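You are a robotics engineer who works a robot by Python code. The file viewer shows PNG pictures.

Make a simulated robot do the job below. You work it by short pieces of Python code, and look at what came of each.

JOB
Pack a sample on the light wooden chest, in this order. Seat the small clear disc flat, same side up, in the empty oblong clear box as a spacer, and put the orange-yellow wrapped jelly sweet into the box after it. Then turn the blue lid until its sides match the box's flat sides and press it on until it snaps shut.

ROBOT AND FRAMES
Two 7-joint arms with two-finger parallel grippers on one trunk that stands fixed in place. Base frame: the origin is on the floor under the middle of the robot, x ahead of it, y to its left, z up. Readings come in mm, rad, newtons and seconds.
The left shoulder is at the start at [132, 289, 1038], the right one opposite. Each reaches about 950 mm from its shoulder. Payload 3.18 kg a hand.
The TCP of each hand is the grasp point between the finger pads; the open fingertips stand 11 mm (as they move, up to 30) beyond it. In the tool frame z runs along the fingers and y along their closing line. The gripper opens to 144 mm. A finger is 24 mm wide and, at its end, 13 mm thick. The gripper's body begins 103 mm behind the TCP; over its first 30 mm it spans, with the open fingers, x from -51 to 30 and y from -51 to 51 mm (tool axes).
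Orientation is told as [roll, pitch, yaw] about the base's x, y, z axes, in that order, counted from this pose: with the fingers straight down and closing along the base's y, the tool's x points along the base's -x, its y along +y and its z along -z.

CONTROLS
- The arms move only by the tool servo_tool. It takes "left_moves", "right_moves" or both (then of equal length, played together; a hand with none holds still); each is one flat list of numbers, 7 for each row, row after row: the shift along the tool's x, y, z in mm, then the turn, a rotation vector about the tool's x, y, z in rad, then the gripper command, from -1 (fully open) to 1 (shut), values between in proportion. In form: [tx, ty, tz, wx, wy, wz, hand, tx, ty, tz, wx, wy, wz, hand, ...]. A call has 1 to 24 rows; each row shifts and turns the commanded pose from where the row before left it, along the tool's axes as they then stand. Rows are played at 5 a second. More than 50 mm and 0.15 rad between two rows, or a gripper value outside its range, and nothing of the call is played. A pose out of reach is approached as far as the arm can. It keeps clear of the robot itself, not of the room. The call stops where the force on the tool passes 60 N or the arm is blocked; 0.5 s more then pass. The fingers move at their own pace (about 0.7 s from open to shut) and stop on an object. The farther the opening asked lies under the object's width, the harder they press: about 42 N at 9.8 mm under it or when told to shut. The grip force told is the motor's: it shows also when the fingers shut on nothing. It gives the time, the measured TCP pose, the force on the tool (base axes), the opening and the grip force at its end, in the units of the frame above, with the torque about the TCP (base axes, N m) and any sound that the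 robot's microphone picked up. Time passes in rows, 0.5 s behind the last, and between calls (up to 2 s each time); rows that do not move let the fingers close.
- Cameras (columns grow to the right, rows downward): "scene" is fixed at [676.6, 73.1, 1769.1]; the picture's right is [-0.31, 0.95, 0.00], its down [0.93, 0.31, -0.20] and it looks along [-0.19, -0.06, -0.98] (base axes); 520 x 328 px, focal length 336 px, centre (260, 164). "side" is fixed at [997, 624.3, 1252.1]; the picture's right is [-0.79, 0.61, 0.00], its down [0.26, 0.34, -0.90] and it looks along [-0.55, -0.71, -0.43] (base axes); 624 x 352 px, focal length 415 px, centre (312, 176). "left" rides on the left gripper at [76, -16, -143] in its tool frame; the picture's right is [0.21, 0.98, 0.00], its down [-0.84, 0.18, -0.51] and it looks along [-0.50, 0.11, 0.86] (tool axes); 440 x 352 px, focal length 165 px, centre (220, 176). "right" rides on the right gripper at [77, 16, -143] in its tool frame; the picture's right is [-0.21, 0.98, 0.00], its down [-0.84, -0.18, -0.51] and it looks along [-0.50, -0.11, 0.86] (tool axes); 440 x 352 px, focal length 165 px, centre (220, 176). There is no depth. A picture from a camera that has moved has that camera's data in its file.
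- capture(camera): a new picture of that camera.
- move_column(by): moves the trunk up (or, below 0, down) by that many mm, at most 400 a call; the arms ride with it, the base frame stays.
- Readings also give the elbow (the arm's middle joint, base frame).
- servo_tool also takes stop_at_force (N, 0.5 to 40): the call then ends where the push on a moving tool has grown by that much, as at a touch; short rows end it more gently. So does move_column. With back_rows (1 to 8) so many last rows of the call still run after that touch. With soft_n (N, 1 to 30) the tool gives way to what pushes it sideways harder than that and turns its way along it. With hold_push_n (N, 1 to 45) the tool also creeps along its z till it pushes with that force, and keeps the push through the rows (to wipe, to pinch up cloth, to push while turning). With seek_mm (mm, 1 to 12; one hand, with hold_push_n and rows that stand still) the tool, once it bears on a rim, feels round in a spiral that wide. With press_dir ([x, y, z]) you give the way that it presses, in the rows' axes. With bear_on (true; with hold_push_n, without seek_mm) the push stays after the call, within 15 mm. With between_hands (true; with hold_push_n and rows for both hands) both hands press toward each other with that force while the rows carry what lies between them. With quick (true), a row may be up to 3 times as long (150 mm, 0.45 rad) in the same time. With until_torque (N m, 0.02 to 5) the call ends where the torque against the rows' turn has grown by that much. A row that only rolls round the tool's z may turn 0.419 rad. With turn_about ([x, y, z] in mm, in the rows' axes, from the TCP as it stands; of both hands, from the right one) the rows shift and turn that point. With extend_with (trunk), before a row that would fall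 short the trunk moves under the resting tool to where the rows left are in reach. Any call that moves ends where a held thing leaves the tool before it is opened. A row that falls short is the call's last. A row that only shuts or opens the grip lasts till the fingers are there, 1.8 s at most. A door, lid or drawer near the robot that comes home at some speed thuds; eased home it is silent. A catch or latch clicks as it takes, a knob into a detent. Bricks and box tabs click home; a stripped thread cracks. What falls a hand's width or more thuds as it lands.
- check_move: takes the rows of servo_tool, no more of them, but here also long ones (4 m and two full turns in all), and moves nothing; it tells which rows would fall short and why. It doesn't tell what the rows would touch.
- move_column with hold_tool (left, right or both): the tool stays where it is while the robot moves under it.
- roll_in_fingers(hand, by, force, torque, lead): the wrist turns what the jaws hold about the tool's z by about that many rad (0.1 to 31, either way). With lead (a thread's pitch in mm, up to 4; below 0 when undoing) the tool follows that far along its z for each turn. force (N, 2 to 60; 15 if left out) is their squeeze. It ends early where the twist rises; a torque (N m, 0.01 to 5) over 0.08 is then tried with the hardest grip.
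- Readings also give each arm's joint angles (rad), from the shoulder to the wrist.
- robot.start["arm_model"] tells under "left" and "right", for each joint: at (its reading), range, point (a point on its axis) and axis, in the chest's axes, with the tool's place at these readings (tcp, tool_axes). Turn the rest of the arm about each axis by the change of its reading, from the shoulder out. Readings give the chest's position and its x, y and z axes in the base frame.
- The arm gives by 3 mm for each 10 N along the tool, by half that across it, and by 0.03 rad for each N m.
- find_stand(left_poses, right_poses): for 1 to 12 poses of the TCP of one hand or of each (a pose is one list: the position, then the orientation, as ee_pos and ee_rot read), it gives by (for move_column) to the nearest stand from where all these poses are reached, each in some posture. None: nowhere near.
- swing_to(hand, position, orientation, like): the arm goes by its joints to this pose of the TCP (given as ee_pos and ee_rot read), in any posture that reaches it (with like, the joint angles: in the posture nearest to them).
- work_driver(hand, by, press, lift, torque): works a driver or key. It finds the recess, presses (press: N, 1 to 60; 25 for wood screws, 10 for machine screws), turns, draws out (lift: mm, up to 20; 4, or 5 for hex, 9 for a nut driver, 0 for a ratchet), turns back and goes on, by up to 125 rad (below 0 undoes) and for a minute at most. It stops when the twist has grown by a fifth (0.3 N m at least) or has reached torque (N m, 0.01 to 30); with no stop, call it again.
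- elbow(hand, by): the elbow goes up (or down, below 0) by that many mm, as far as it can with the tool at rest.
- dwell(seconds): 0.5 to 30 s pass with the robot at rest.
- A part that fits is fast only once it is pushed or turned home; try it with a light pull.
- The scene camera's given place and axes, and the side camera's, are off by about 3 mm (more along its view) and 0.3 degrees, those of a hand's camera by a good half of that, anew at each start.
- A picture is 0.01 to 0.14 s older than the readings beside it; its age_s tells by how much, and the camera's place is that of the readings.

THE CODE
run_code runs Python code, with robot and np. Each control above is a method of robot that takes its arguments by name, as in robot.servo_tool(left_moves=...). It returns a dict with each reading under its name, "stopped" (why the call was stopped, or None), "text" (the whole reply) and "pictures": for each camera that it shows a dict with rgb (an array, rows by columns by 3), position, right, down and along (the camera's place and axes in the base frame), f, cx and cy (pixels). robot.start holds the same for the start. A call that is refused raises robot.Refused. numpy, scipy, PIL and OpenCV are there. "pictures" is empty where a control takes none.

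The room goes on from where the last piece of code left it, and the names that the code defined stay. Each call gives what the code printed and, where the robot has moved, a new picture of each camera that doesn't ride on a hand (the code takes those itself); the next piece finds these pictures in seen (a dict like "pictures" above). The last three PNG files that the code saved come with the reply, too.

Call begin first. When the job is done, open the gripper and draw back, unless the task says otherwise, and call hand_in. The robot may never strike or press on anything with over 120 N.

Request:
begin()

```text
The code runs in /workdir/runs/start0.
time_s: 0.0
left_ee_pos: [385.4, 163.5, 1115.4]
left_ee_rot: [-0.002, 0.001, 0.001]
left_contact_force: [0.9, -0.1, 0.4]
left_wrist_torque: [-0.01, -0.03, -0.03]
left_finger_gap: 144.0
left_grasp_force: 0.1
left_joint angles: [2.639, 0.62, -1.265, 1.991, -1.689, 2.436, -2.473]
left_elbow: [376.5, 474.5, 1238.7]
right_ee_pos: [383.1, -171.0, 1104.5]
right_ee_rot: [0.0, 0.003, 0.0]
right_contact_force: [-0.3, 0.1, -0.9]
right_wrist_torque: [-0.01, 0.01, 0.05]
right_finger_gap: 143.6
right_grasp_force: 0.0
right_joint angles: [2.632, 0.648, -1.278, 2.037, -1.665, 2.398, -2.445]
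right_elbow: [370.1, -486.5, 1229.2]
trunk travel left (down, up): [-125.0, 244.0]
chest position: [114.2, 0.0, 1045.0]
chest axes: [[0.917, -0.0004, -0.3989], [0.0004, 1.0, 0.0], [0.3989, -0.0002, 0.917]]
at 0 s; pictures: scene, side
```

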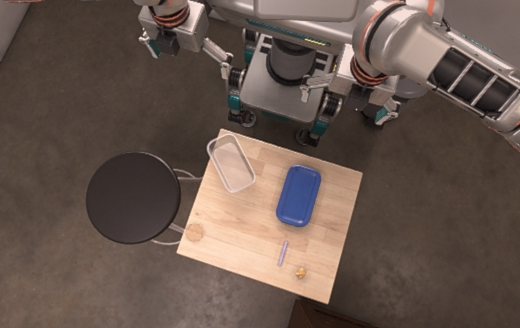

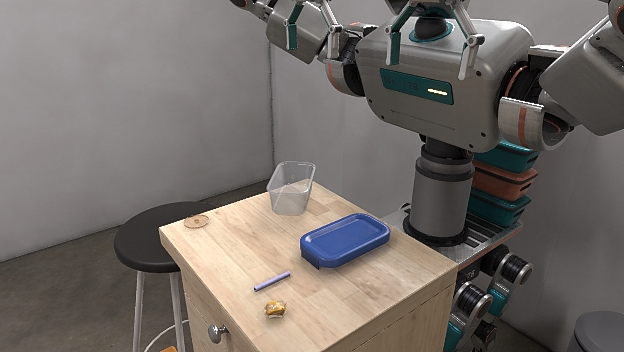

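```python
from PIL import Image
import numpy as np
print(robot.start.keys())
print(robot.start['arm_model'])
def save(p,name,s=2,crop=None):
    im=Image.fromarray(np.array(p['rgb']).astype(np.uint8))
    if crop: im=im.crop(crop)
    im=im.resize((int(im.width*s),int(im.height*s)),Image.LANCZOS); im.save(name)
P0=robot.start['pictures']
for k,v in P0.items(): print(k,{a:b for a,b in v.items() if a!='rgb'})
save(P0['scene'],'a.png',5,(160,110,380,320))
save(P0['side'],'b.png',4,(140,140,440,352))
l=robot.capture(camera='left'); r=robot.capture(camera='right')
print(l.keys()); print(l['pictures'].keys())
im=np.hstack([l['pictures']['left']['rgb'],r['pictures']['right']['rgb']])
save({'rgb':im},'c.png',2)
```

```text
dict_keys(['stopped', 'text', 'time_s', 'left_ee_pos', 'left_ee_rot', 'left_contact_force', 'left_wrist_torque', 'left_finger_gap', 'left_grasp_force', 'left_joint angles', 'left_elbow', 'right_ee_pos', 'right_ee_rot', 'right_contact_force', 'right_wrist_torque', 'right_finger_gap', 'right_grasp_force', 'right_joint angles', 'right_elbow', 'trunk travel left (down, up)', 'chest position', 'chest axes', 'pictures', 'arm_model'])
{'left': {'at': [2.63964, 0.61889, -1.26606, 1.99177, -1.68948, 2.43648, -2.47261], 'range': [[-1.15192, 2.96706], [-0.40143, 2.56563], [-2.56563, 2.56563], [0.03491, 2.51327], [-2.86234, 2.86234], [-2.86234, 2.86234], [-3.00197, 3.00197]], 'point': [[20.0, 215.6, 0.0], [20.0, 288.6, 0.0], [62.8, 351.9, 78.0], [162.7, 475.5, 279.6], [157.1, 380.4, 338.4], [121.1, 164.2, 403.1], [143.0, 164.1, 352.6]], 'axis': [[0.0, -1.0, 0.0], [-0.8767, 0.0, 0.4811], [-0.3918, -0.5802, -0.714], [0.92, -0.2444, -0.3063], [0.1572, 0.9462, -0.2828], [0.2929, 0.6807, 0.6715], [-0.3983, 0.0013, 0.9173]], 'slides': [False, False, False, False, False, False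, False], 'tcp': [221.1, 163.9, 172.8], 'tool_axes': [[-0.9173, -0.0014, -0.3983], [-0.0007, 1.0, -0.0017], [0.3983, -0.0013, -0.9173]]}, 'right': {'at': [2.63248, 0.64804, -1.27688, 2.03662, -1.66435, 2.39756, -2.44556], 'range': [[-1.15192, 2.96706], [-0.40143, 2.56563], [-2.56563, 2.56563], [0.03491, 2.51327], [-2.86234, 2.86234], [-2.86234, 2.86234], [-3.00197, 3.00197]], 'point': [[20.0, -215.6, 0.0], [20.0, -288.6, 0.0], [62.5, -354.5, 76.0], [162.4, -484.4, 273.6], [157.6, -388.1, 330.5], [123.5, -170.4, 390.9], [145.4, -170.4, 340.4]], 'axis': [[0.0, -1.0, 0.0], [0.8732, 0.0, -0.4874], [0.3886, -0.6036, 0.6962], [-0.921, -0.2311, 0.3138], [-0.1491, 0.9529, 0.2641], [-0.3105, 0.6647, -0.6796], [0.3976, 0.0001, -0.9176]], 'slides': [False, False, False, False, False, False, False], 'tcp': [223.3, -170.4, 160.6], 'tool_axes': [[-0.9176, 0.0002, -0.3976], [0.0002, 1.0, 0.0002], [0.3976, 0.0001, -0.9176]]}}
scene {'position': array([ 676.6,   73.1, 1769.1]), 'right': array([-0.3134,  0.9496,  0.    ]), 'down': array([ 0.9314,  0.3074, -0.1951]), 'along': array([-0.1853, -0.0612, -0.9808]), 'f': 336.5, 'cx': 260.0, 'cy': 164.0, 'age_s': 0.02}
right {'position': array([ 302.9, -155.5, 1248. ]), 'right': array([ 2.088e-01,  9.779e-01, -5.000e-04]), 'down': array([ 0.8436, -0.1799,  0.5061]), 'along': array([ 0.4948, -0.1061, -0.8625]), 'f': 164.6, 'cx': 220.0, 'cy': 176.0, 'age_s': 0.034}
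left {'position': array([ 310.6,  146.3, 1258.9]), 'right': array([-0.2113,  0.9774, -0.0019]), 'down': array([0.8425, 0.1832, 0.5065]), 'along': array([ 0.4955,  0.1054, -0.8622]), 'f': 164.6, 'cx': 220.0, 'cy': 176.0, 'age_s': 0.027}
side {'position': array([ 997. ,  624.3, 1252.1]), 'right': array([-0.7904,  0.6126,  0.    ]), 'down': array([ 0.2622,  0.3382, -0.9038]), 'along': array([-0.5537, -0.7144, -0.4279]), 'f': 415.3, 'cx': 312.0, 'cy': 176.0, 'age_s': 0.034}
dict_keys(['stopped', 'text', 'taken', 'pictures'])
dict_keys(['left'])
at 0 s; pictures: a.png, b.png, c.png
```

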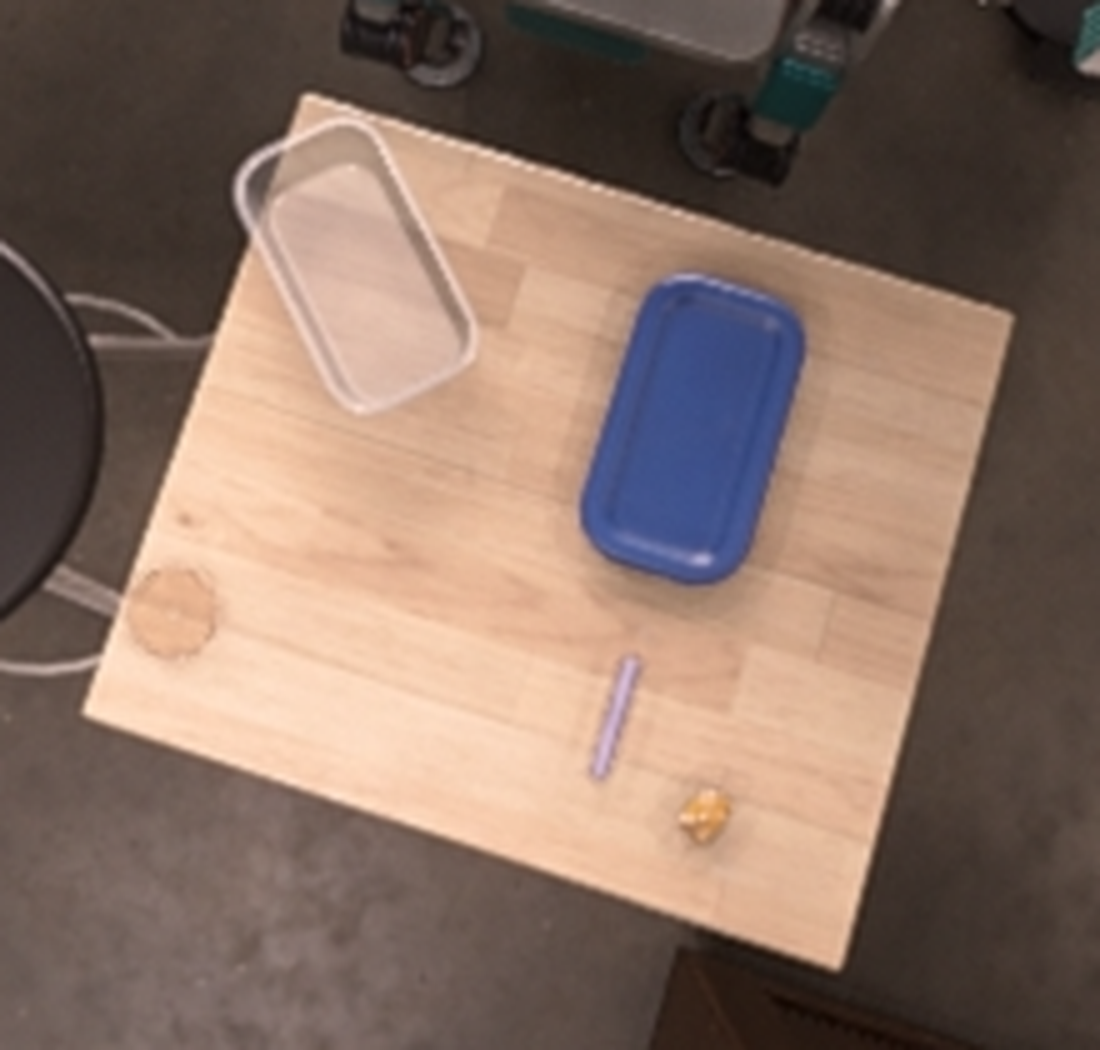

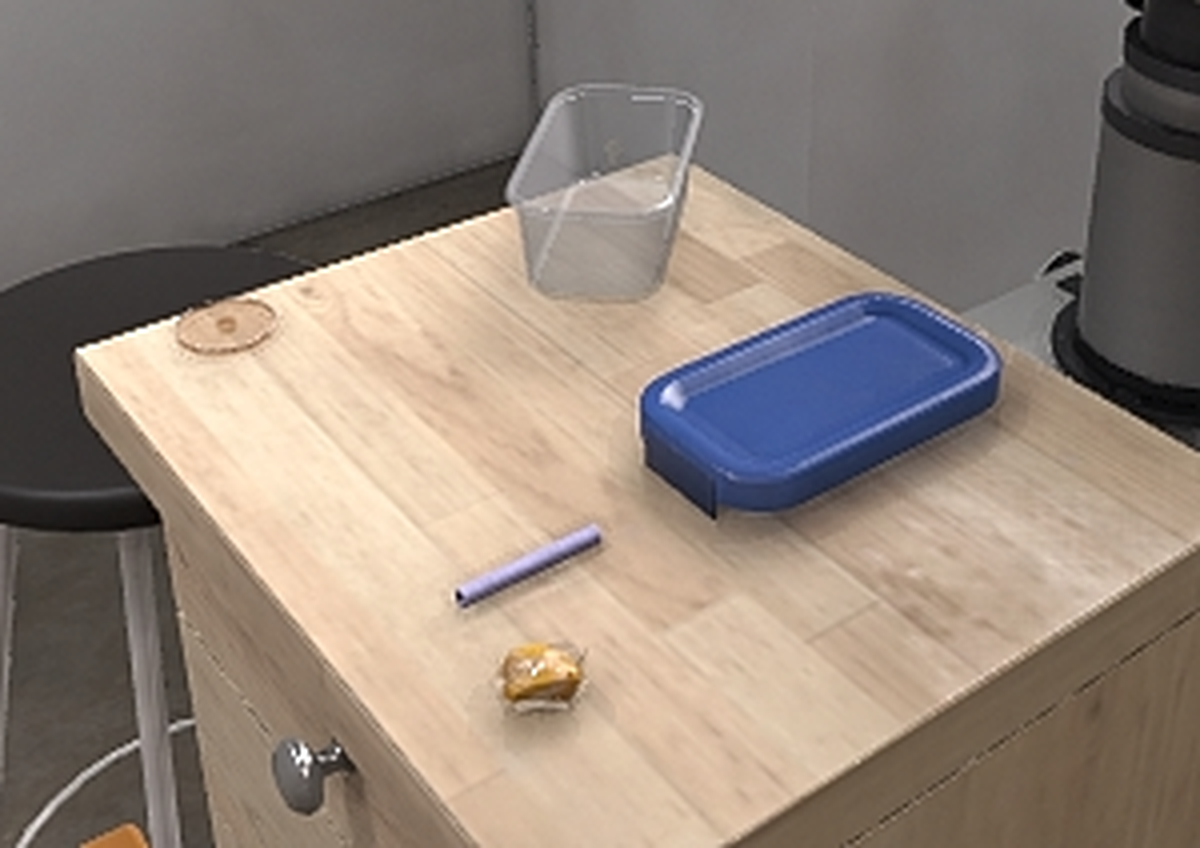

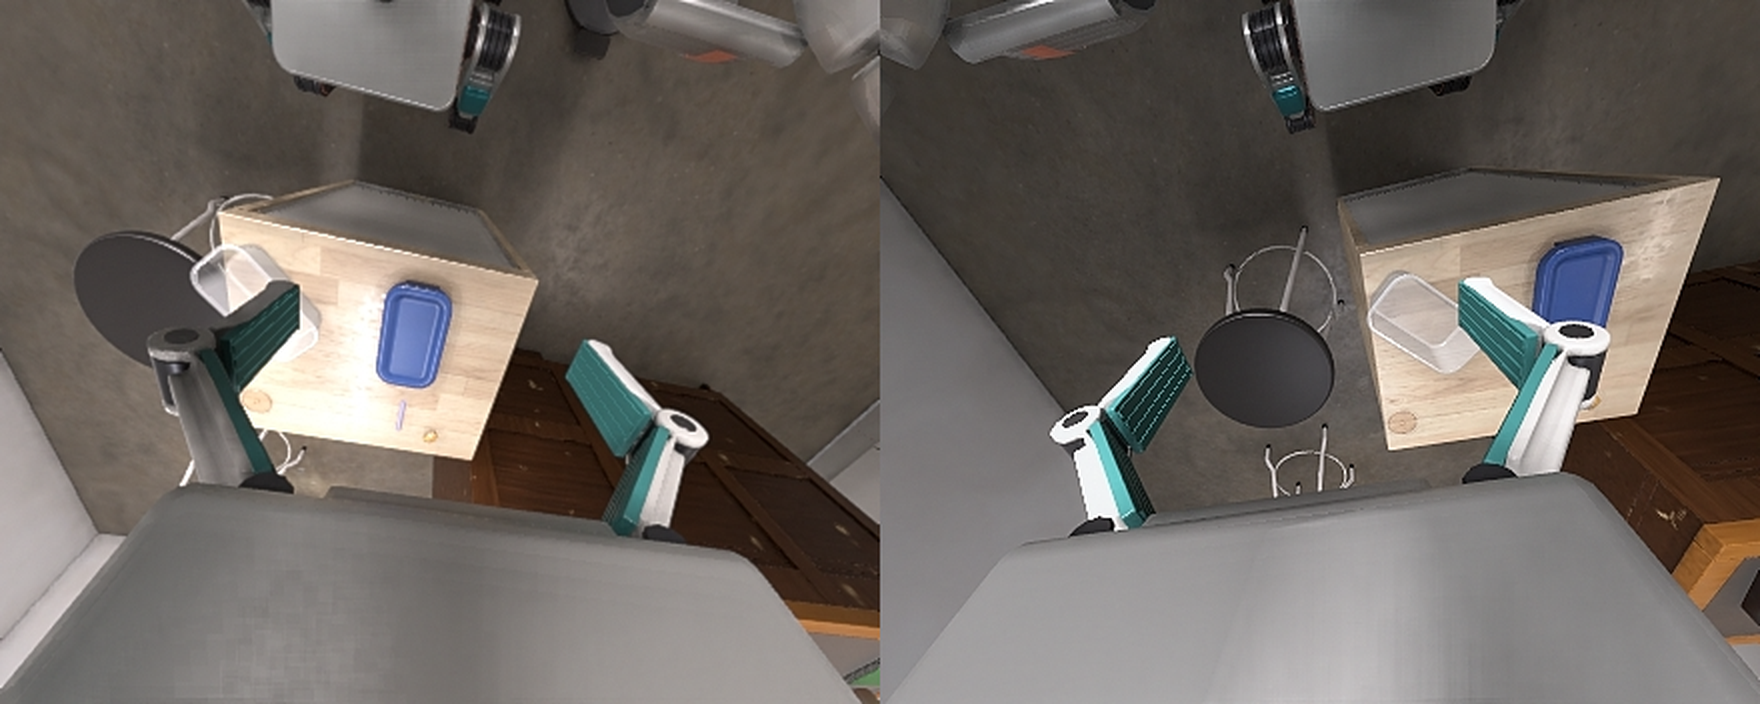

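```python
from scipy.spatial.transform import Rotation as Rot
np.set_printoptions(precision=2,suppress=True,linewidth=160)
def ray(p,u,v):
    d=np.array(p['along'])+np.array(p['right'])*(u-p['cx'])/p['f']+np.array(p['down'])*(v-p['cy'])/p['f']
    return np.array(p['position'],float),d/np.linalg.norm(d)
def tri(*obs):
    A=np.zeros((3,3));b=np.zeros(3);rs=[]
    for p,u,v in obs:
        o,d=ray(p,u,v);M=np.eye(3)-np.outer(d,d);A+=M;b+=M@o;rs.append((o,M))
    x=np.linalg.solve(A,b)
    return x,[round(float(np.linalg.norm(M@(x-o))),1) for o,M in rs]
def onz(p,u,v,z):
    o,d=ray(p,u,v);return o+d*(z-o[2])/d[2]
def proj(p,X):
    X=np.atleast_2d(X)-np.array(p['position'])
    z=X@np.array(p['along'])
    return np.stack([p['cx']+p['f']*(X@np.array(p['right']))/z,p['cy']+p['f']*(X@np.array(p['down']))/z],-1)
S=P0['scene'];D=P0['side']
sc=lambda x,y:(S,160+x/5,110+y/5)
sd=lambda x,y:(D,140+x/4,140+y/4)
print('corner',tri(sc(84,714),sd(78,352)))
print('corner',tri(sc(305,95),sd(672,155)))
print('disc',tri(sc(172,613),sd(227,326)))
print('sweet',tri(sc(706,815),sd(541,675)))
print('stick',tri(sc(600,776),sd(461,598)),tri(sc(631,657),sd(598,533)))
print('lid',tri(sc(694,428),sd(820,385)))
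print('box',tri(sc(355,267),sd(608,148)))
```

```text
corner (array([ 804.95, -128.31,  798.72]), [1.4, 1.4])
corner (array([ 425.94, -131.91,  795.61]), [1.8, 1.8])
disc (array([ 737.36, -100.21,  802.19]), [1.6, 1.6])
sweet (array([748.81, 215.25, 807.95]), [0.4, 0.4])
stick (array([747.67, 154.49, 802.65]), [0.3, 0.3]) (array([680.33, 152.23, 800.71]), [0.7, 0.7])
lid (array([549.08, 146.57, 819.09]), [0.2, 0.2])
box (array([525.93, -59.28, 857.04]), [2.2, 2.2])
at 0 s; pictures: none, as the robot has not moved
```

```python
R0=np.diag([-1.,1,-1])
def RM(rpy): return Rot.from_euler('xyz',rpy).as_matrix()@R0
def RPY(R): return Rot.from_matrix(R@R0).as_euler('xyz')
st=dict(robot.start)
grip={'left':-1.,'right':-1.}
def upd(r):
    for k,v in r.items():
        if k not in('pictures',): st[k]=v
    return r
def pose(h): return np.array(st[h+'_ee_pos'],float),RM(st[h+'_ee_rot'])
def gcmd(gap): return float(np.clip(1-2*gap/144.,-1,1))
def mkrows(p0,Ra,p1,Rb,g,step=40.,rstep=0.12,n=None):
    rv=Rot.from_matrix(Ra.T@Rb).as_rotvec()
    if n is None: n=int(max(1,np.ceil(np.linalg.norm(p1-p0)/step),np.ceil(np.linalg.norm(rv)/rstep)))
    rows=[];R=Ra.copy();dR=Rot.from_rotvec(rv/n).as_matrix()
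    for i in range(n):
        rows.append(list(R.T@((p1-p0)/n))+list(rv/n)+[g]);R=R@dR
    return rows
def show(h,r=None):
    print(h,'t',st['time_s'],'pos',st[h+'_ee_pos'],'rot',st[h+'_ee_rot'],'F',st[h+'_contact_force'],'T',st[h+'_wrist_torque'],'gap',st[h+'_finger_gap'],'gf',st[h+'_grasp_force'],'stop',st.get('stopped'))
    if r is not None:
        for ln in r['text'].split('\n'):
            if not ln.startswith(('left_','right_','time_s','chest','trunk travel')): print('   >',ln)
def play(h,rows,**kw):
    r=None
    for i in range(0,len(rows),24):
        r=upd(robot.servo_tool(**{h+'_moves':[float(x) for row in rows[i:i+24] for x in row]},**kw))
        if r['stopped']: break
    show(h,r);return r
def go(h,p=None,rpy=None,g=None,step=40.,rstep=0.12,tail=1,**kw):
    p0,Ra=pose(h)
    p1=p0 if p is None else np.array(p,float)
    Rb=Ra if rpy is None else (RM(rpy) if np.ndim(rpy)==1 else rpy)
    if g is not None: grip[h]=g
    rows=mkrows(p0,Ra,p1,Rb,grip[h],step,rstep)+[[0]*6+[grip[h]]]*tail
    return play(h,rows,**kw)
def chk(h,wps):
    p0,Ra=pose(h);rows=[]
    for p,rpy in wps:
        p1=np.array(p,float);Rb=RM(rpy);rows+=mkrows(p0,Ra,p1,Rb,grip[h],n=1);p0,Ra=p1,Rb
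    r=robot.check_move(**{h+'_moves':[float(x) for row in rows for x in row]});print(r['text']);return r
def cap(c):
    return robot.capture(camera=c)['pictures'][c]
chk('right',[([560,-100,1000],[0,0,0]),([737,-100,950],[0,0,0]),([737,-100,810],[0,0,0]),([737,-100,950],[0,0,0]),([526,-59,950],[0,0,-0.8]),([526,-59,810],[0,0,-0.8])])
chk('left',[([560,150,1000],[0,0,0]),([749,215,950],[0,0,0]),([749,215,810],[0,0,0]),([749,215,950],[0,0,0]),([526,-59,950],[0,0,-0.8]),([526,-59,810],[0,0,-0.8])])
chk('left',[([560,150,1000],[0,0,0]),([549,146,810],[0,0,0]),([549,146,950],[0,0,0]),([526,-59,950],[0,0,0.8]),([526,-59,860],[0,0,0.8])])
for z in (857,):
    print([onz(*sc(*q),z) for q in [(355,120),(238,190),(360,412),(476,340)]])
print([onz(*sc(*q),820) for q in [(660,272),(812,305),(735,592),(575,550)]])
print([onz(*sc(*q),798) for q in [(305,95),(1013,316),(842,969),(84,714)]])
```

```text
right hand would fall short: row 2, 4 (row 2: joint 7 at its end (1 is at the shoulder); short by 4.0 mm and 0.0 rad; another posture of the arm reaches the last pose; with extend_with the robot looks for a place from which the rows are in reach)
left hand would fall short: row 2, 3, 4, 5 (row 2: joint 7 at its end (1 is at the shoulder); short by 45.0 mm and 0.0 rad; another posture of the arm reaches the last pose; with extend_with the robot looks for a place from which the rows are in reach)
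every row is in reach
[array([448.12, -88.27, 857.  ]), array([ 506.87, -136.91,  857.  ]), array([602.87, -31.41, 857.  ]), array([545.56,  15.96, 857.  ])]
[array([469.57, 101.61, 820.  ]), array([460.69, 189.98, 820.  ]), array([629.23, 194.53, 820.  ]), array([635.14, 103.34, 820.  ])]
[array([ 428.03, -132.37,  798.  ]), array([425.1 , 306.23, 798.  ]), array([802.76, 310.45, 798.  ]), array([ 806.4 , -129.03,  798.  ])]
at 0 s; pictures: scene, side
```

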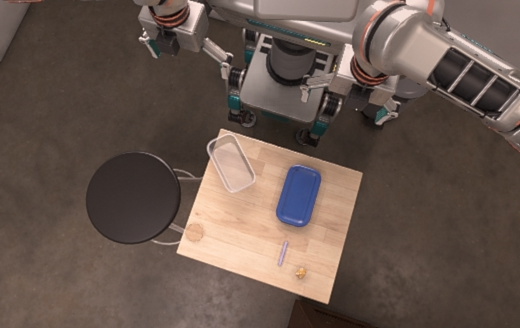

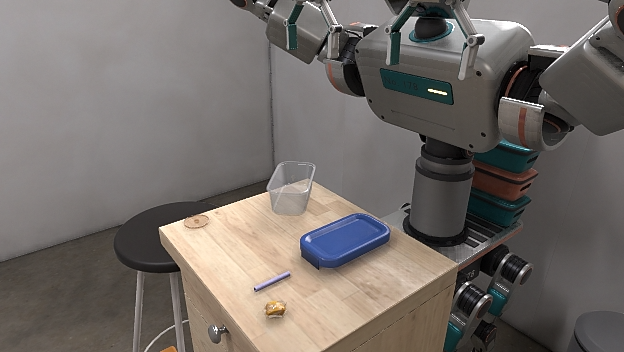

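```python
for y in (-0.8,-0.4,0.4,0.8):
    print('yaw',y)
    chk('right',[([560,-100,1000],[0,0,y]),([737,-100,950],[0,0,y]),([737,-100,810],[0,0,y]),([737,-100,950],[0,0,y]),([526,-59,950],[0,0,-0.8]),([526,-59,810],[0,0,-0.8])])
    chk('left',[([560,150,1000],[0,0,y]),([749,215,950],[0,0,y]),([749,215,810],[0,0,y]),([749,215,950],[0,0,y]),([526,-59,950],[0,0,-0.8]),([526,-59,810],[0,0,-0.8])])
```

```text
yaw -0.8
every row is in reach
left hand would fall short: row 1, 2, 3, 4, 5 (row 1: joint 7 at its end (1 is at the shoulder); short by 87.0 mm and 0.332 rad; another posture of the arm reaches the last pose; with extend_with the robot looks for a place from which the rows are in reach)
yaw -0.4
every row is in reach
left hand would fall short: row 2, 3, 4, 5 (row 2: joint 7 at its end (1 is at the shoulder); short by 205.0 mm and 0.0 rad; another posture of the arm reaches the last pose; with extend_with the robot looks for a place from which the rows are in reach)
yaw 0.4
right hand would fall short: row 2, 3, 4, 5 (row 2: joint 7 at its end (1 is at the shoulder); short by 149.0 mm and 0.017 rad; another posture of the arm reaches the last pose; with extend_with the robot looks for a place from which the rows are in reach)
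left hand would fall short: row 5 (row 5: joint 7 at its end (1 is at the shoulder); short by 21.0 mm and 0.105 rad; another posture of the arm reaches the last pose; with extend_with the robot looks for a place from which the rows are in reach)
yaw 0.8
right hand would fall short: row 1, 2, 3, 4, 5 (row 1: joint 7 at its end (1 is at the shoulder); short by 75.0 mm and 0.297 rad; another posture of the arm reaches the last pose; with extend_with the robot looks for a place from which the rows are in reach)
left hand would fall short: row 5 (row 5: joint 7 at its end (1 is at the shoulder); short by 23.0 mm and 0.105 rad; another posture of the arm reaches the last pose; with extend_with the robot looks for a place from which the rows are in reach)
at 0 s; pictures: scene, side
```

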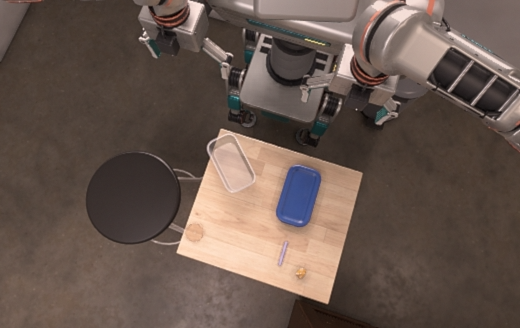

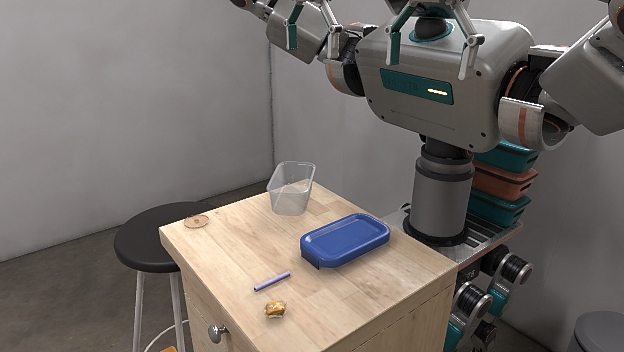

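```python
go('right',[526,-62,960],[0,0,-0.77])
B1=cap('right');save(B1,'a.png',3)
print(st['right_joint angles'],st['right_elbow'],st['chest position'])
```

```text
right t 2.2 pos [528.2, -59.2, 959.1] rot [0.001, -0.001, -0.769] F [0.2, 1.0, 1.0] T [0.0, -0.01, 0.01] gap 144.1 gf 0.0 stop None
   > right joints allow a turn about the tool's z of: [5.061, -1.396]
[2.299, 0.356, -1.463, 1.787, -1.96, 2.122, -1.628] [463.7, -386.3, 1150.2] [114.3, 0.1, 1045.0]
at 2 s; pictures: scene, side, a.png
```

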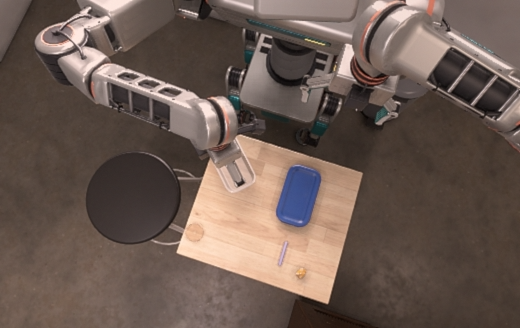

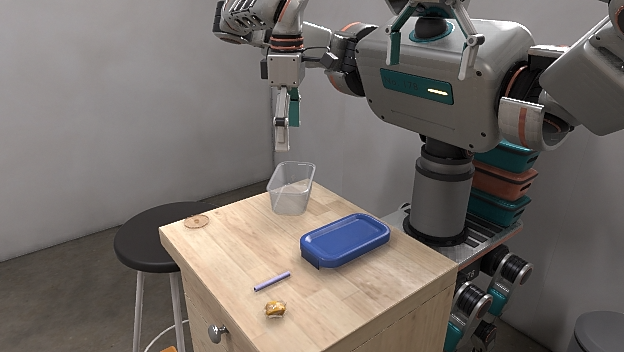

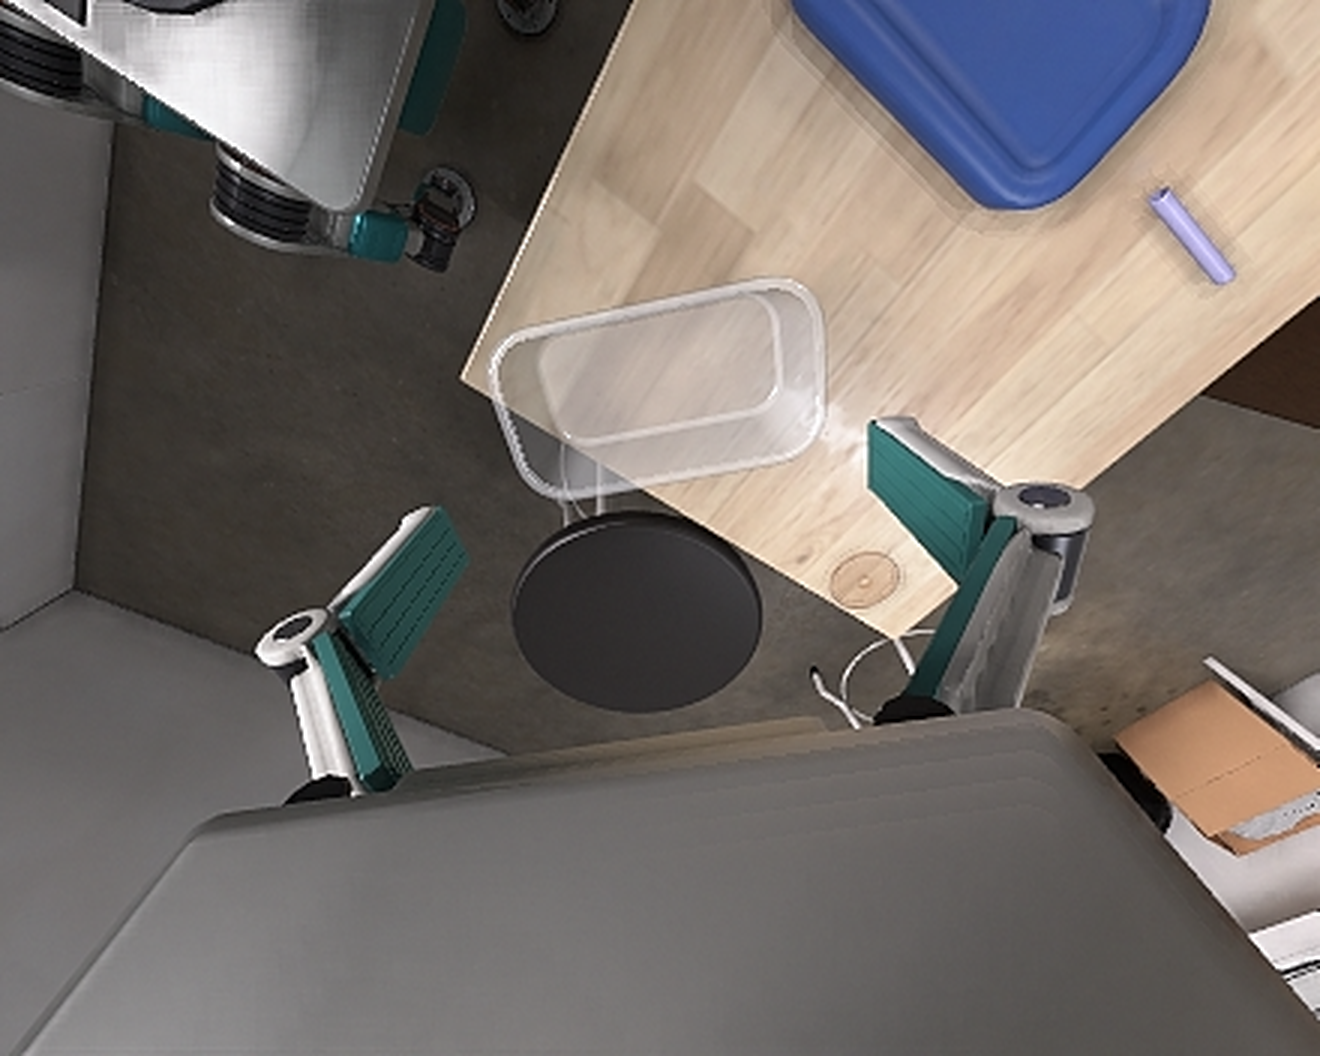

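```python
go('right',[570,-105,915],[0,0,-0.77])
B2=cap('right');save(B2,'a.png',3)
go('right',[505,-40,915],[0,0,-0.77])
B3=cap('right');save(B3,'b.png',3)
go('right',[737,-100,915],[0,0,-0.77])
go('right',[737,-100,865],[0,0,-0.77])
D1=cap('right');save(D1,'c.png',3)
```

```text
right t 3.2 pos [567.7, -106.4, 914.8] rot [0.001, 0.003, -0.768] F [0.1, 0.2, -0.3] T [-0.02, -0.01, 0.03] gap 143.6 gf 0.0 stop None
   > right joints allow a turn about the tool's z of: [5.236, -1.222]
right t 4.3 pos [506.3, -39.7, 915.4] rot [0.001, -0.002, -0.77] F [-0.3, 0.0, -0.1] T [0.03, 0.01, 0.02] gap 143.6 gf 0.1 stop None
   > right joints allow a turn about the tool's z of: [4.887, -1.571]
right t 6.1 pos [733.7, -104.2, 912.0] rot [-0.001, 0.003, -0.768] F [0.3, -0.6, 0.3] T [0.03, -0.03, -0.04] gap 144.1 gf 0.0 stop None
   > right joints allow a turn about the tool's z of: [5.585, -0.698]
right t 7.2 pos [738.7, -99.8, 866.5] rot [0.0, -0.001, -0.777] F [-0.9, 0.1, 0.8] T [0.04, -0.03, -0.01] gap 143.6 gf 0.0 stop None
   > right joints allow a turn about the tool's z of: [5.411, -0.873]
at 7 s; pictures: scene, side, a.png, b.png, c.png
```

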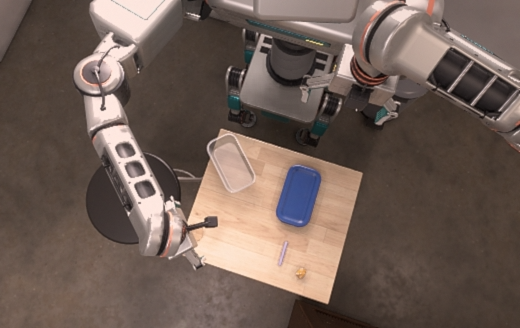

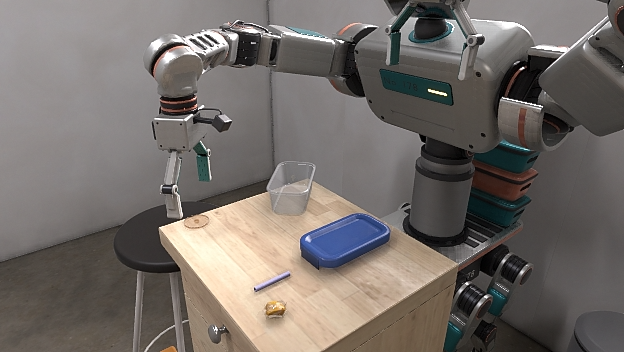

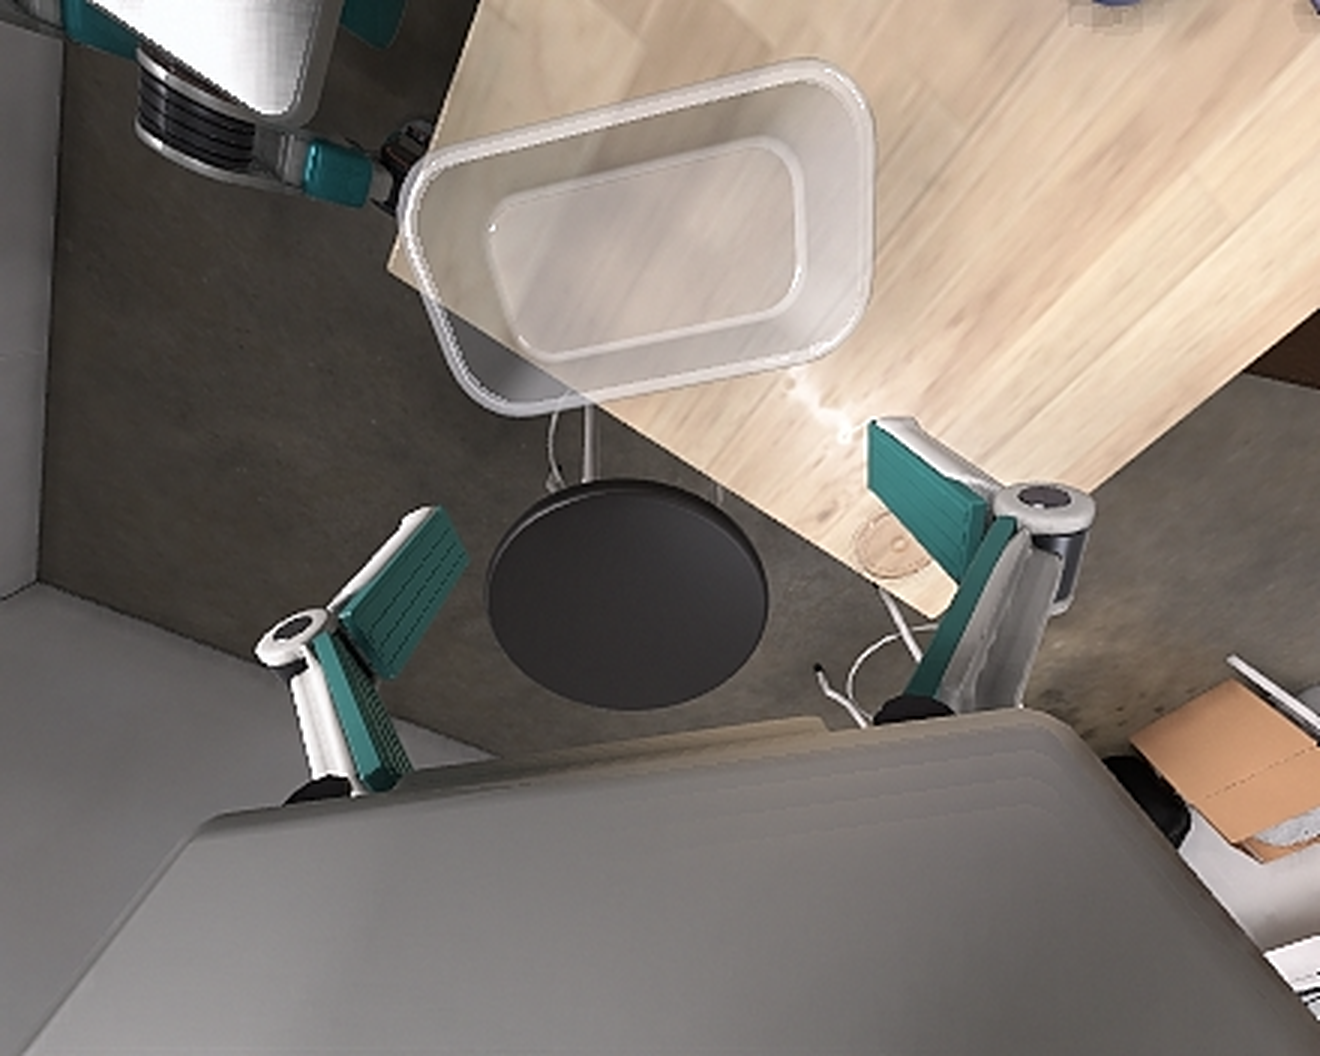

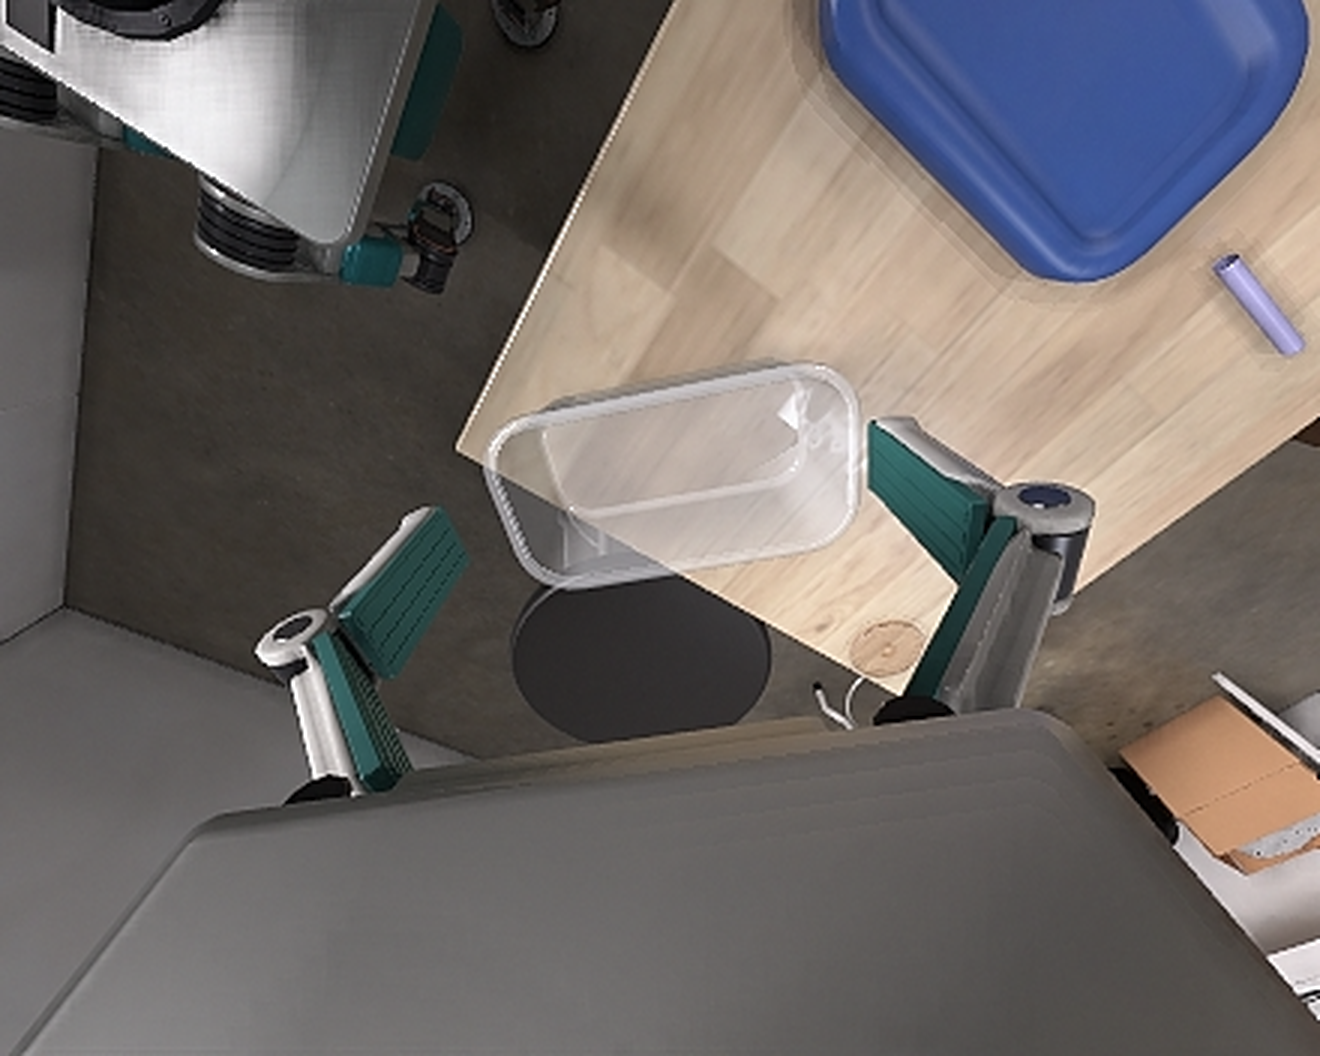

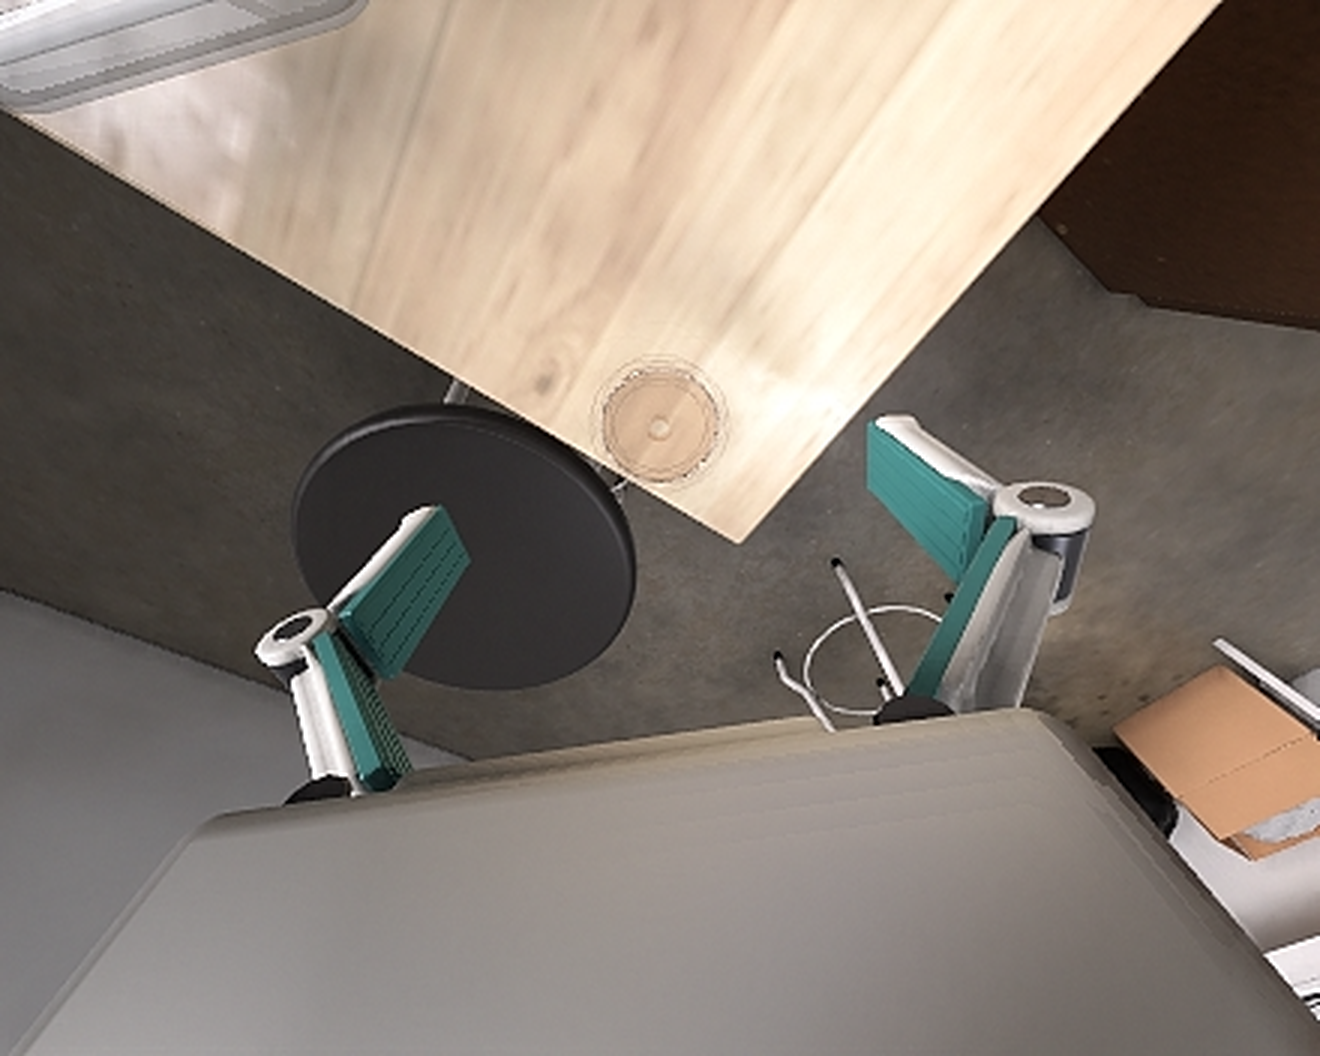

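```python
import cv2
def rect(p,c,z,ang=0.,w=200,hh=140,s=5,grid=10):
    # image: right = direction ang in base, up = ang+90deg
    us=(np.arange(w*s)+0.5)/s-w/2; vs=hh/2-(np.arange(hh*s)+0.5)/s
    U,V=np.meshgrid(us,vs);ca,sa=np.cos(ang),np.sin(ang)
    X=np.stack([c[0]+U*ca-V*sa,c[1]+U*sa+V*ca,np.full_like(U,z)],-1).reshape(-1,3)
    uv=proj(p,X).reshape(U.shape+(2,)).astype(np.float32)-0.5
    im=cv2.remap(np.ascontiguousarray(p['rgb']).astype(np.uint8),uv[...,0],uv[...,1],cv2.INTER_CUBIC)
    if grid:
        for u in range(-(w//2//grid)*grid,w//2+1,grid):
            for v in range(-(hh//2//grid)*grid,hh//2+1,grid):
                cv2.circle(im,(int((u+w/2)*s),int((hh/2-v)*s)),3 if (u==0 or v==0) else 1,(255,0,0) if (u%50==0 and v%50==0) else (0,160,0),-1)
    return im
def sv(im,name): Image.fromarray(im).save(name)
h3=lambda p,x,y:(p,x/3,y/3)
print('disc',tri(h3(D1,659,427),h3(B1,865,580),h3(B2,901,543),h3(B3,887,649)))
print('corner',tri(h3(B1,461,377),h3(B2,388,267),h3(B3,456,448)))
print('corner2',tri(h3(B1,895,639),h3(D1,739,543),h3(B2,932,619)))
a=np.radians(46)
sv(np.vstack([np.hstack([rect(p,(526,-59),z,a,s=4) for z in (857,863)]) for p in (B1,B2,B3)]),'a.png')
sv(np.hstack([rect(p,(737,-100),800,0,100,100,s=6) for p in (D1,S,D)]),'b.png')
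```

```text
disc (array([732.45, -93.56, 802.93]), [0.4, 0.7, 1.0, 0.9])
corner (array([ 423.71, -121.49,  801.02]), [0.5, 0.4, 0.5])
corner2 (array([ 800.55, -123.86,  798.92]), [0.4, 0.4, 0.2])
at 7 s; pictures: a.png, b.png
```

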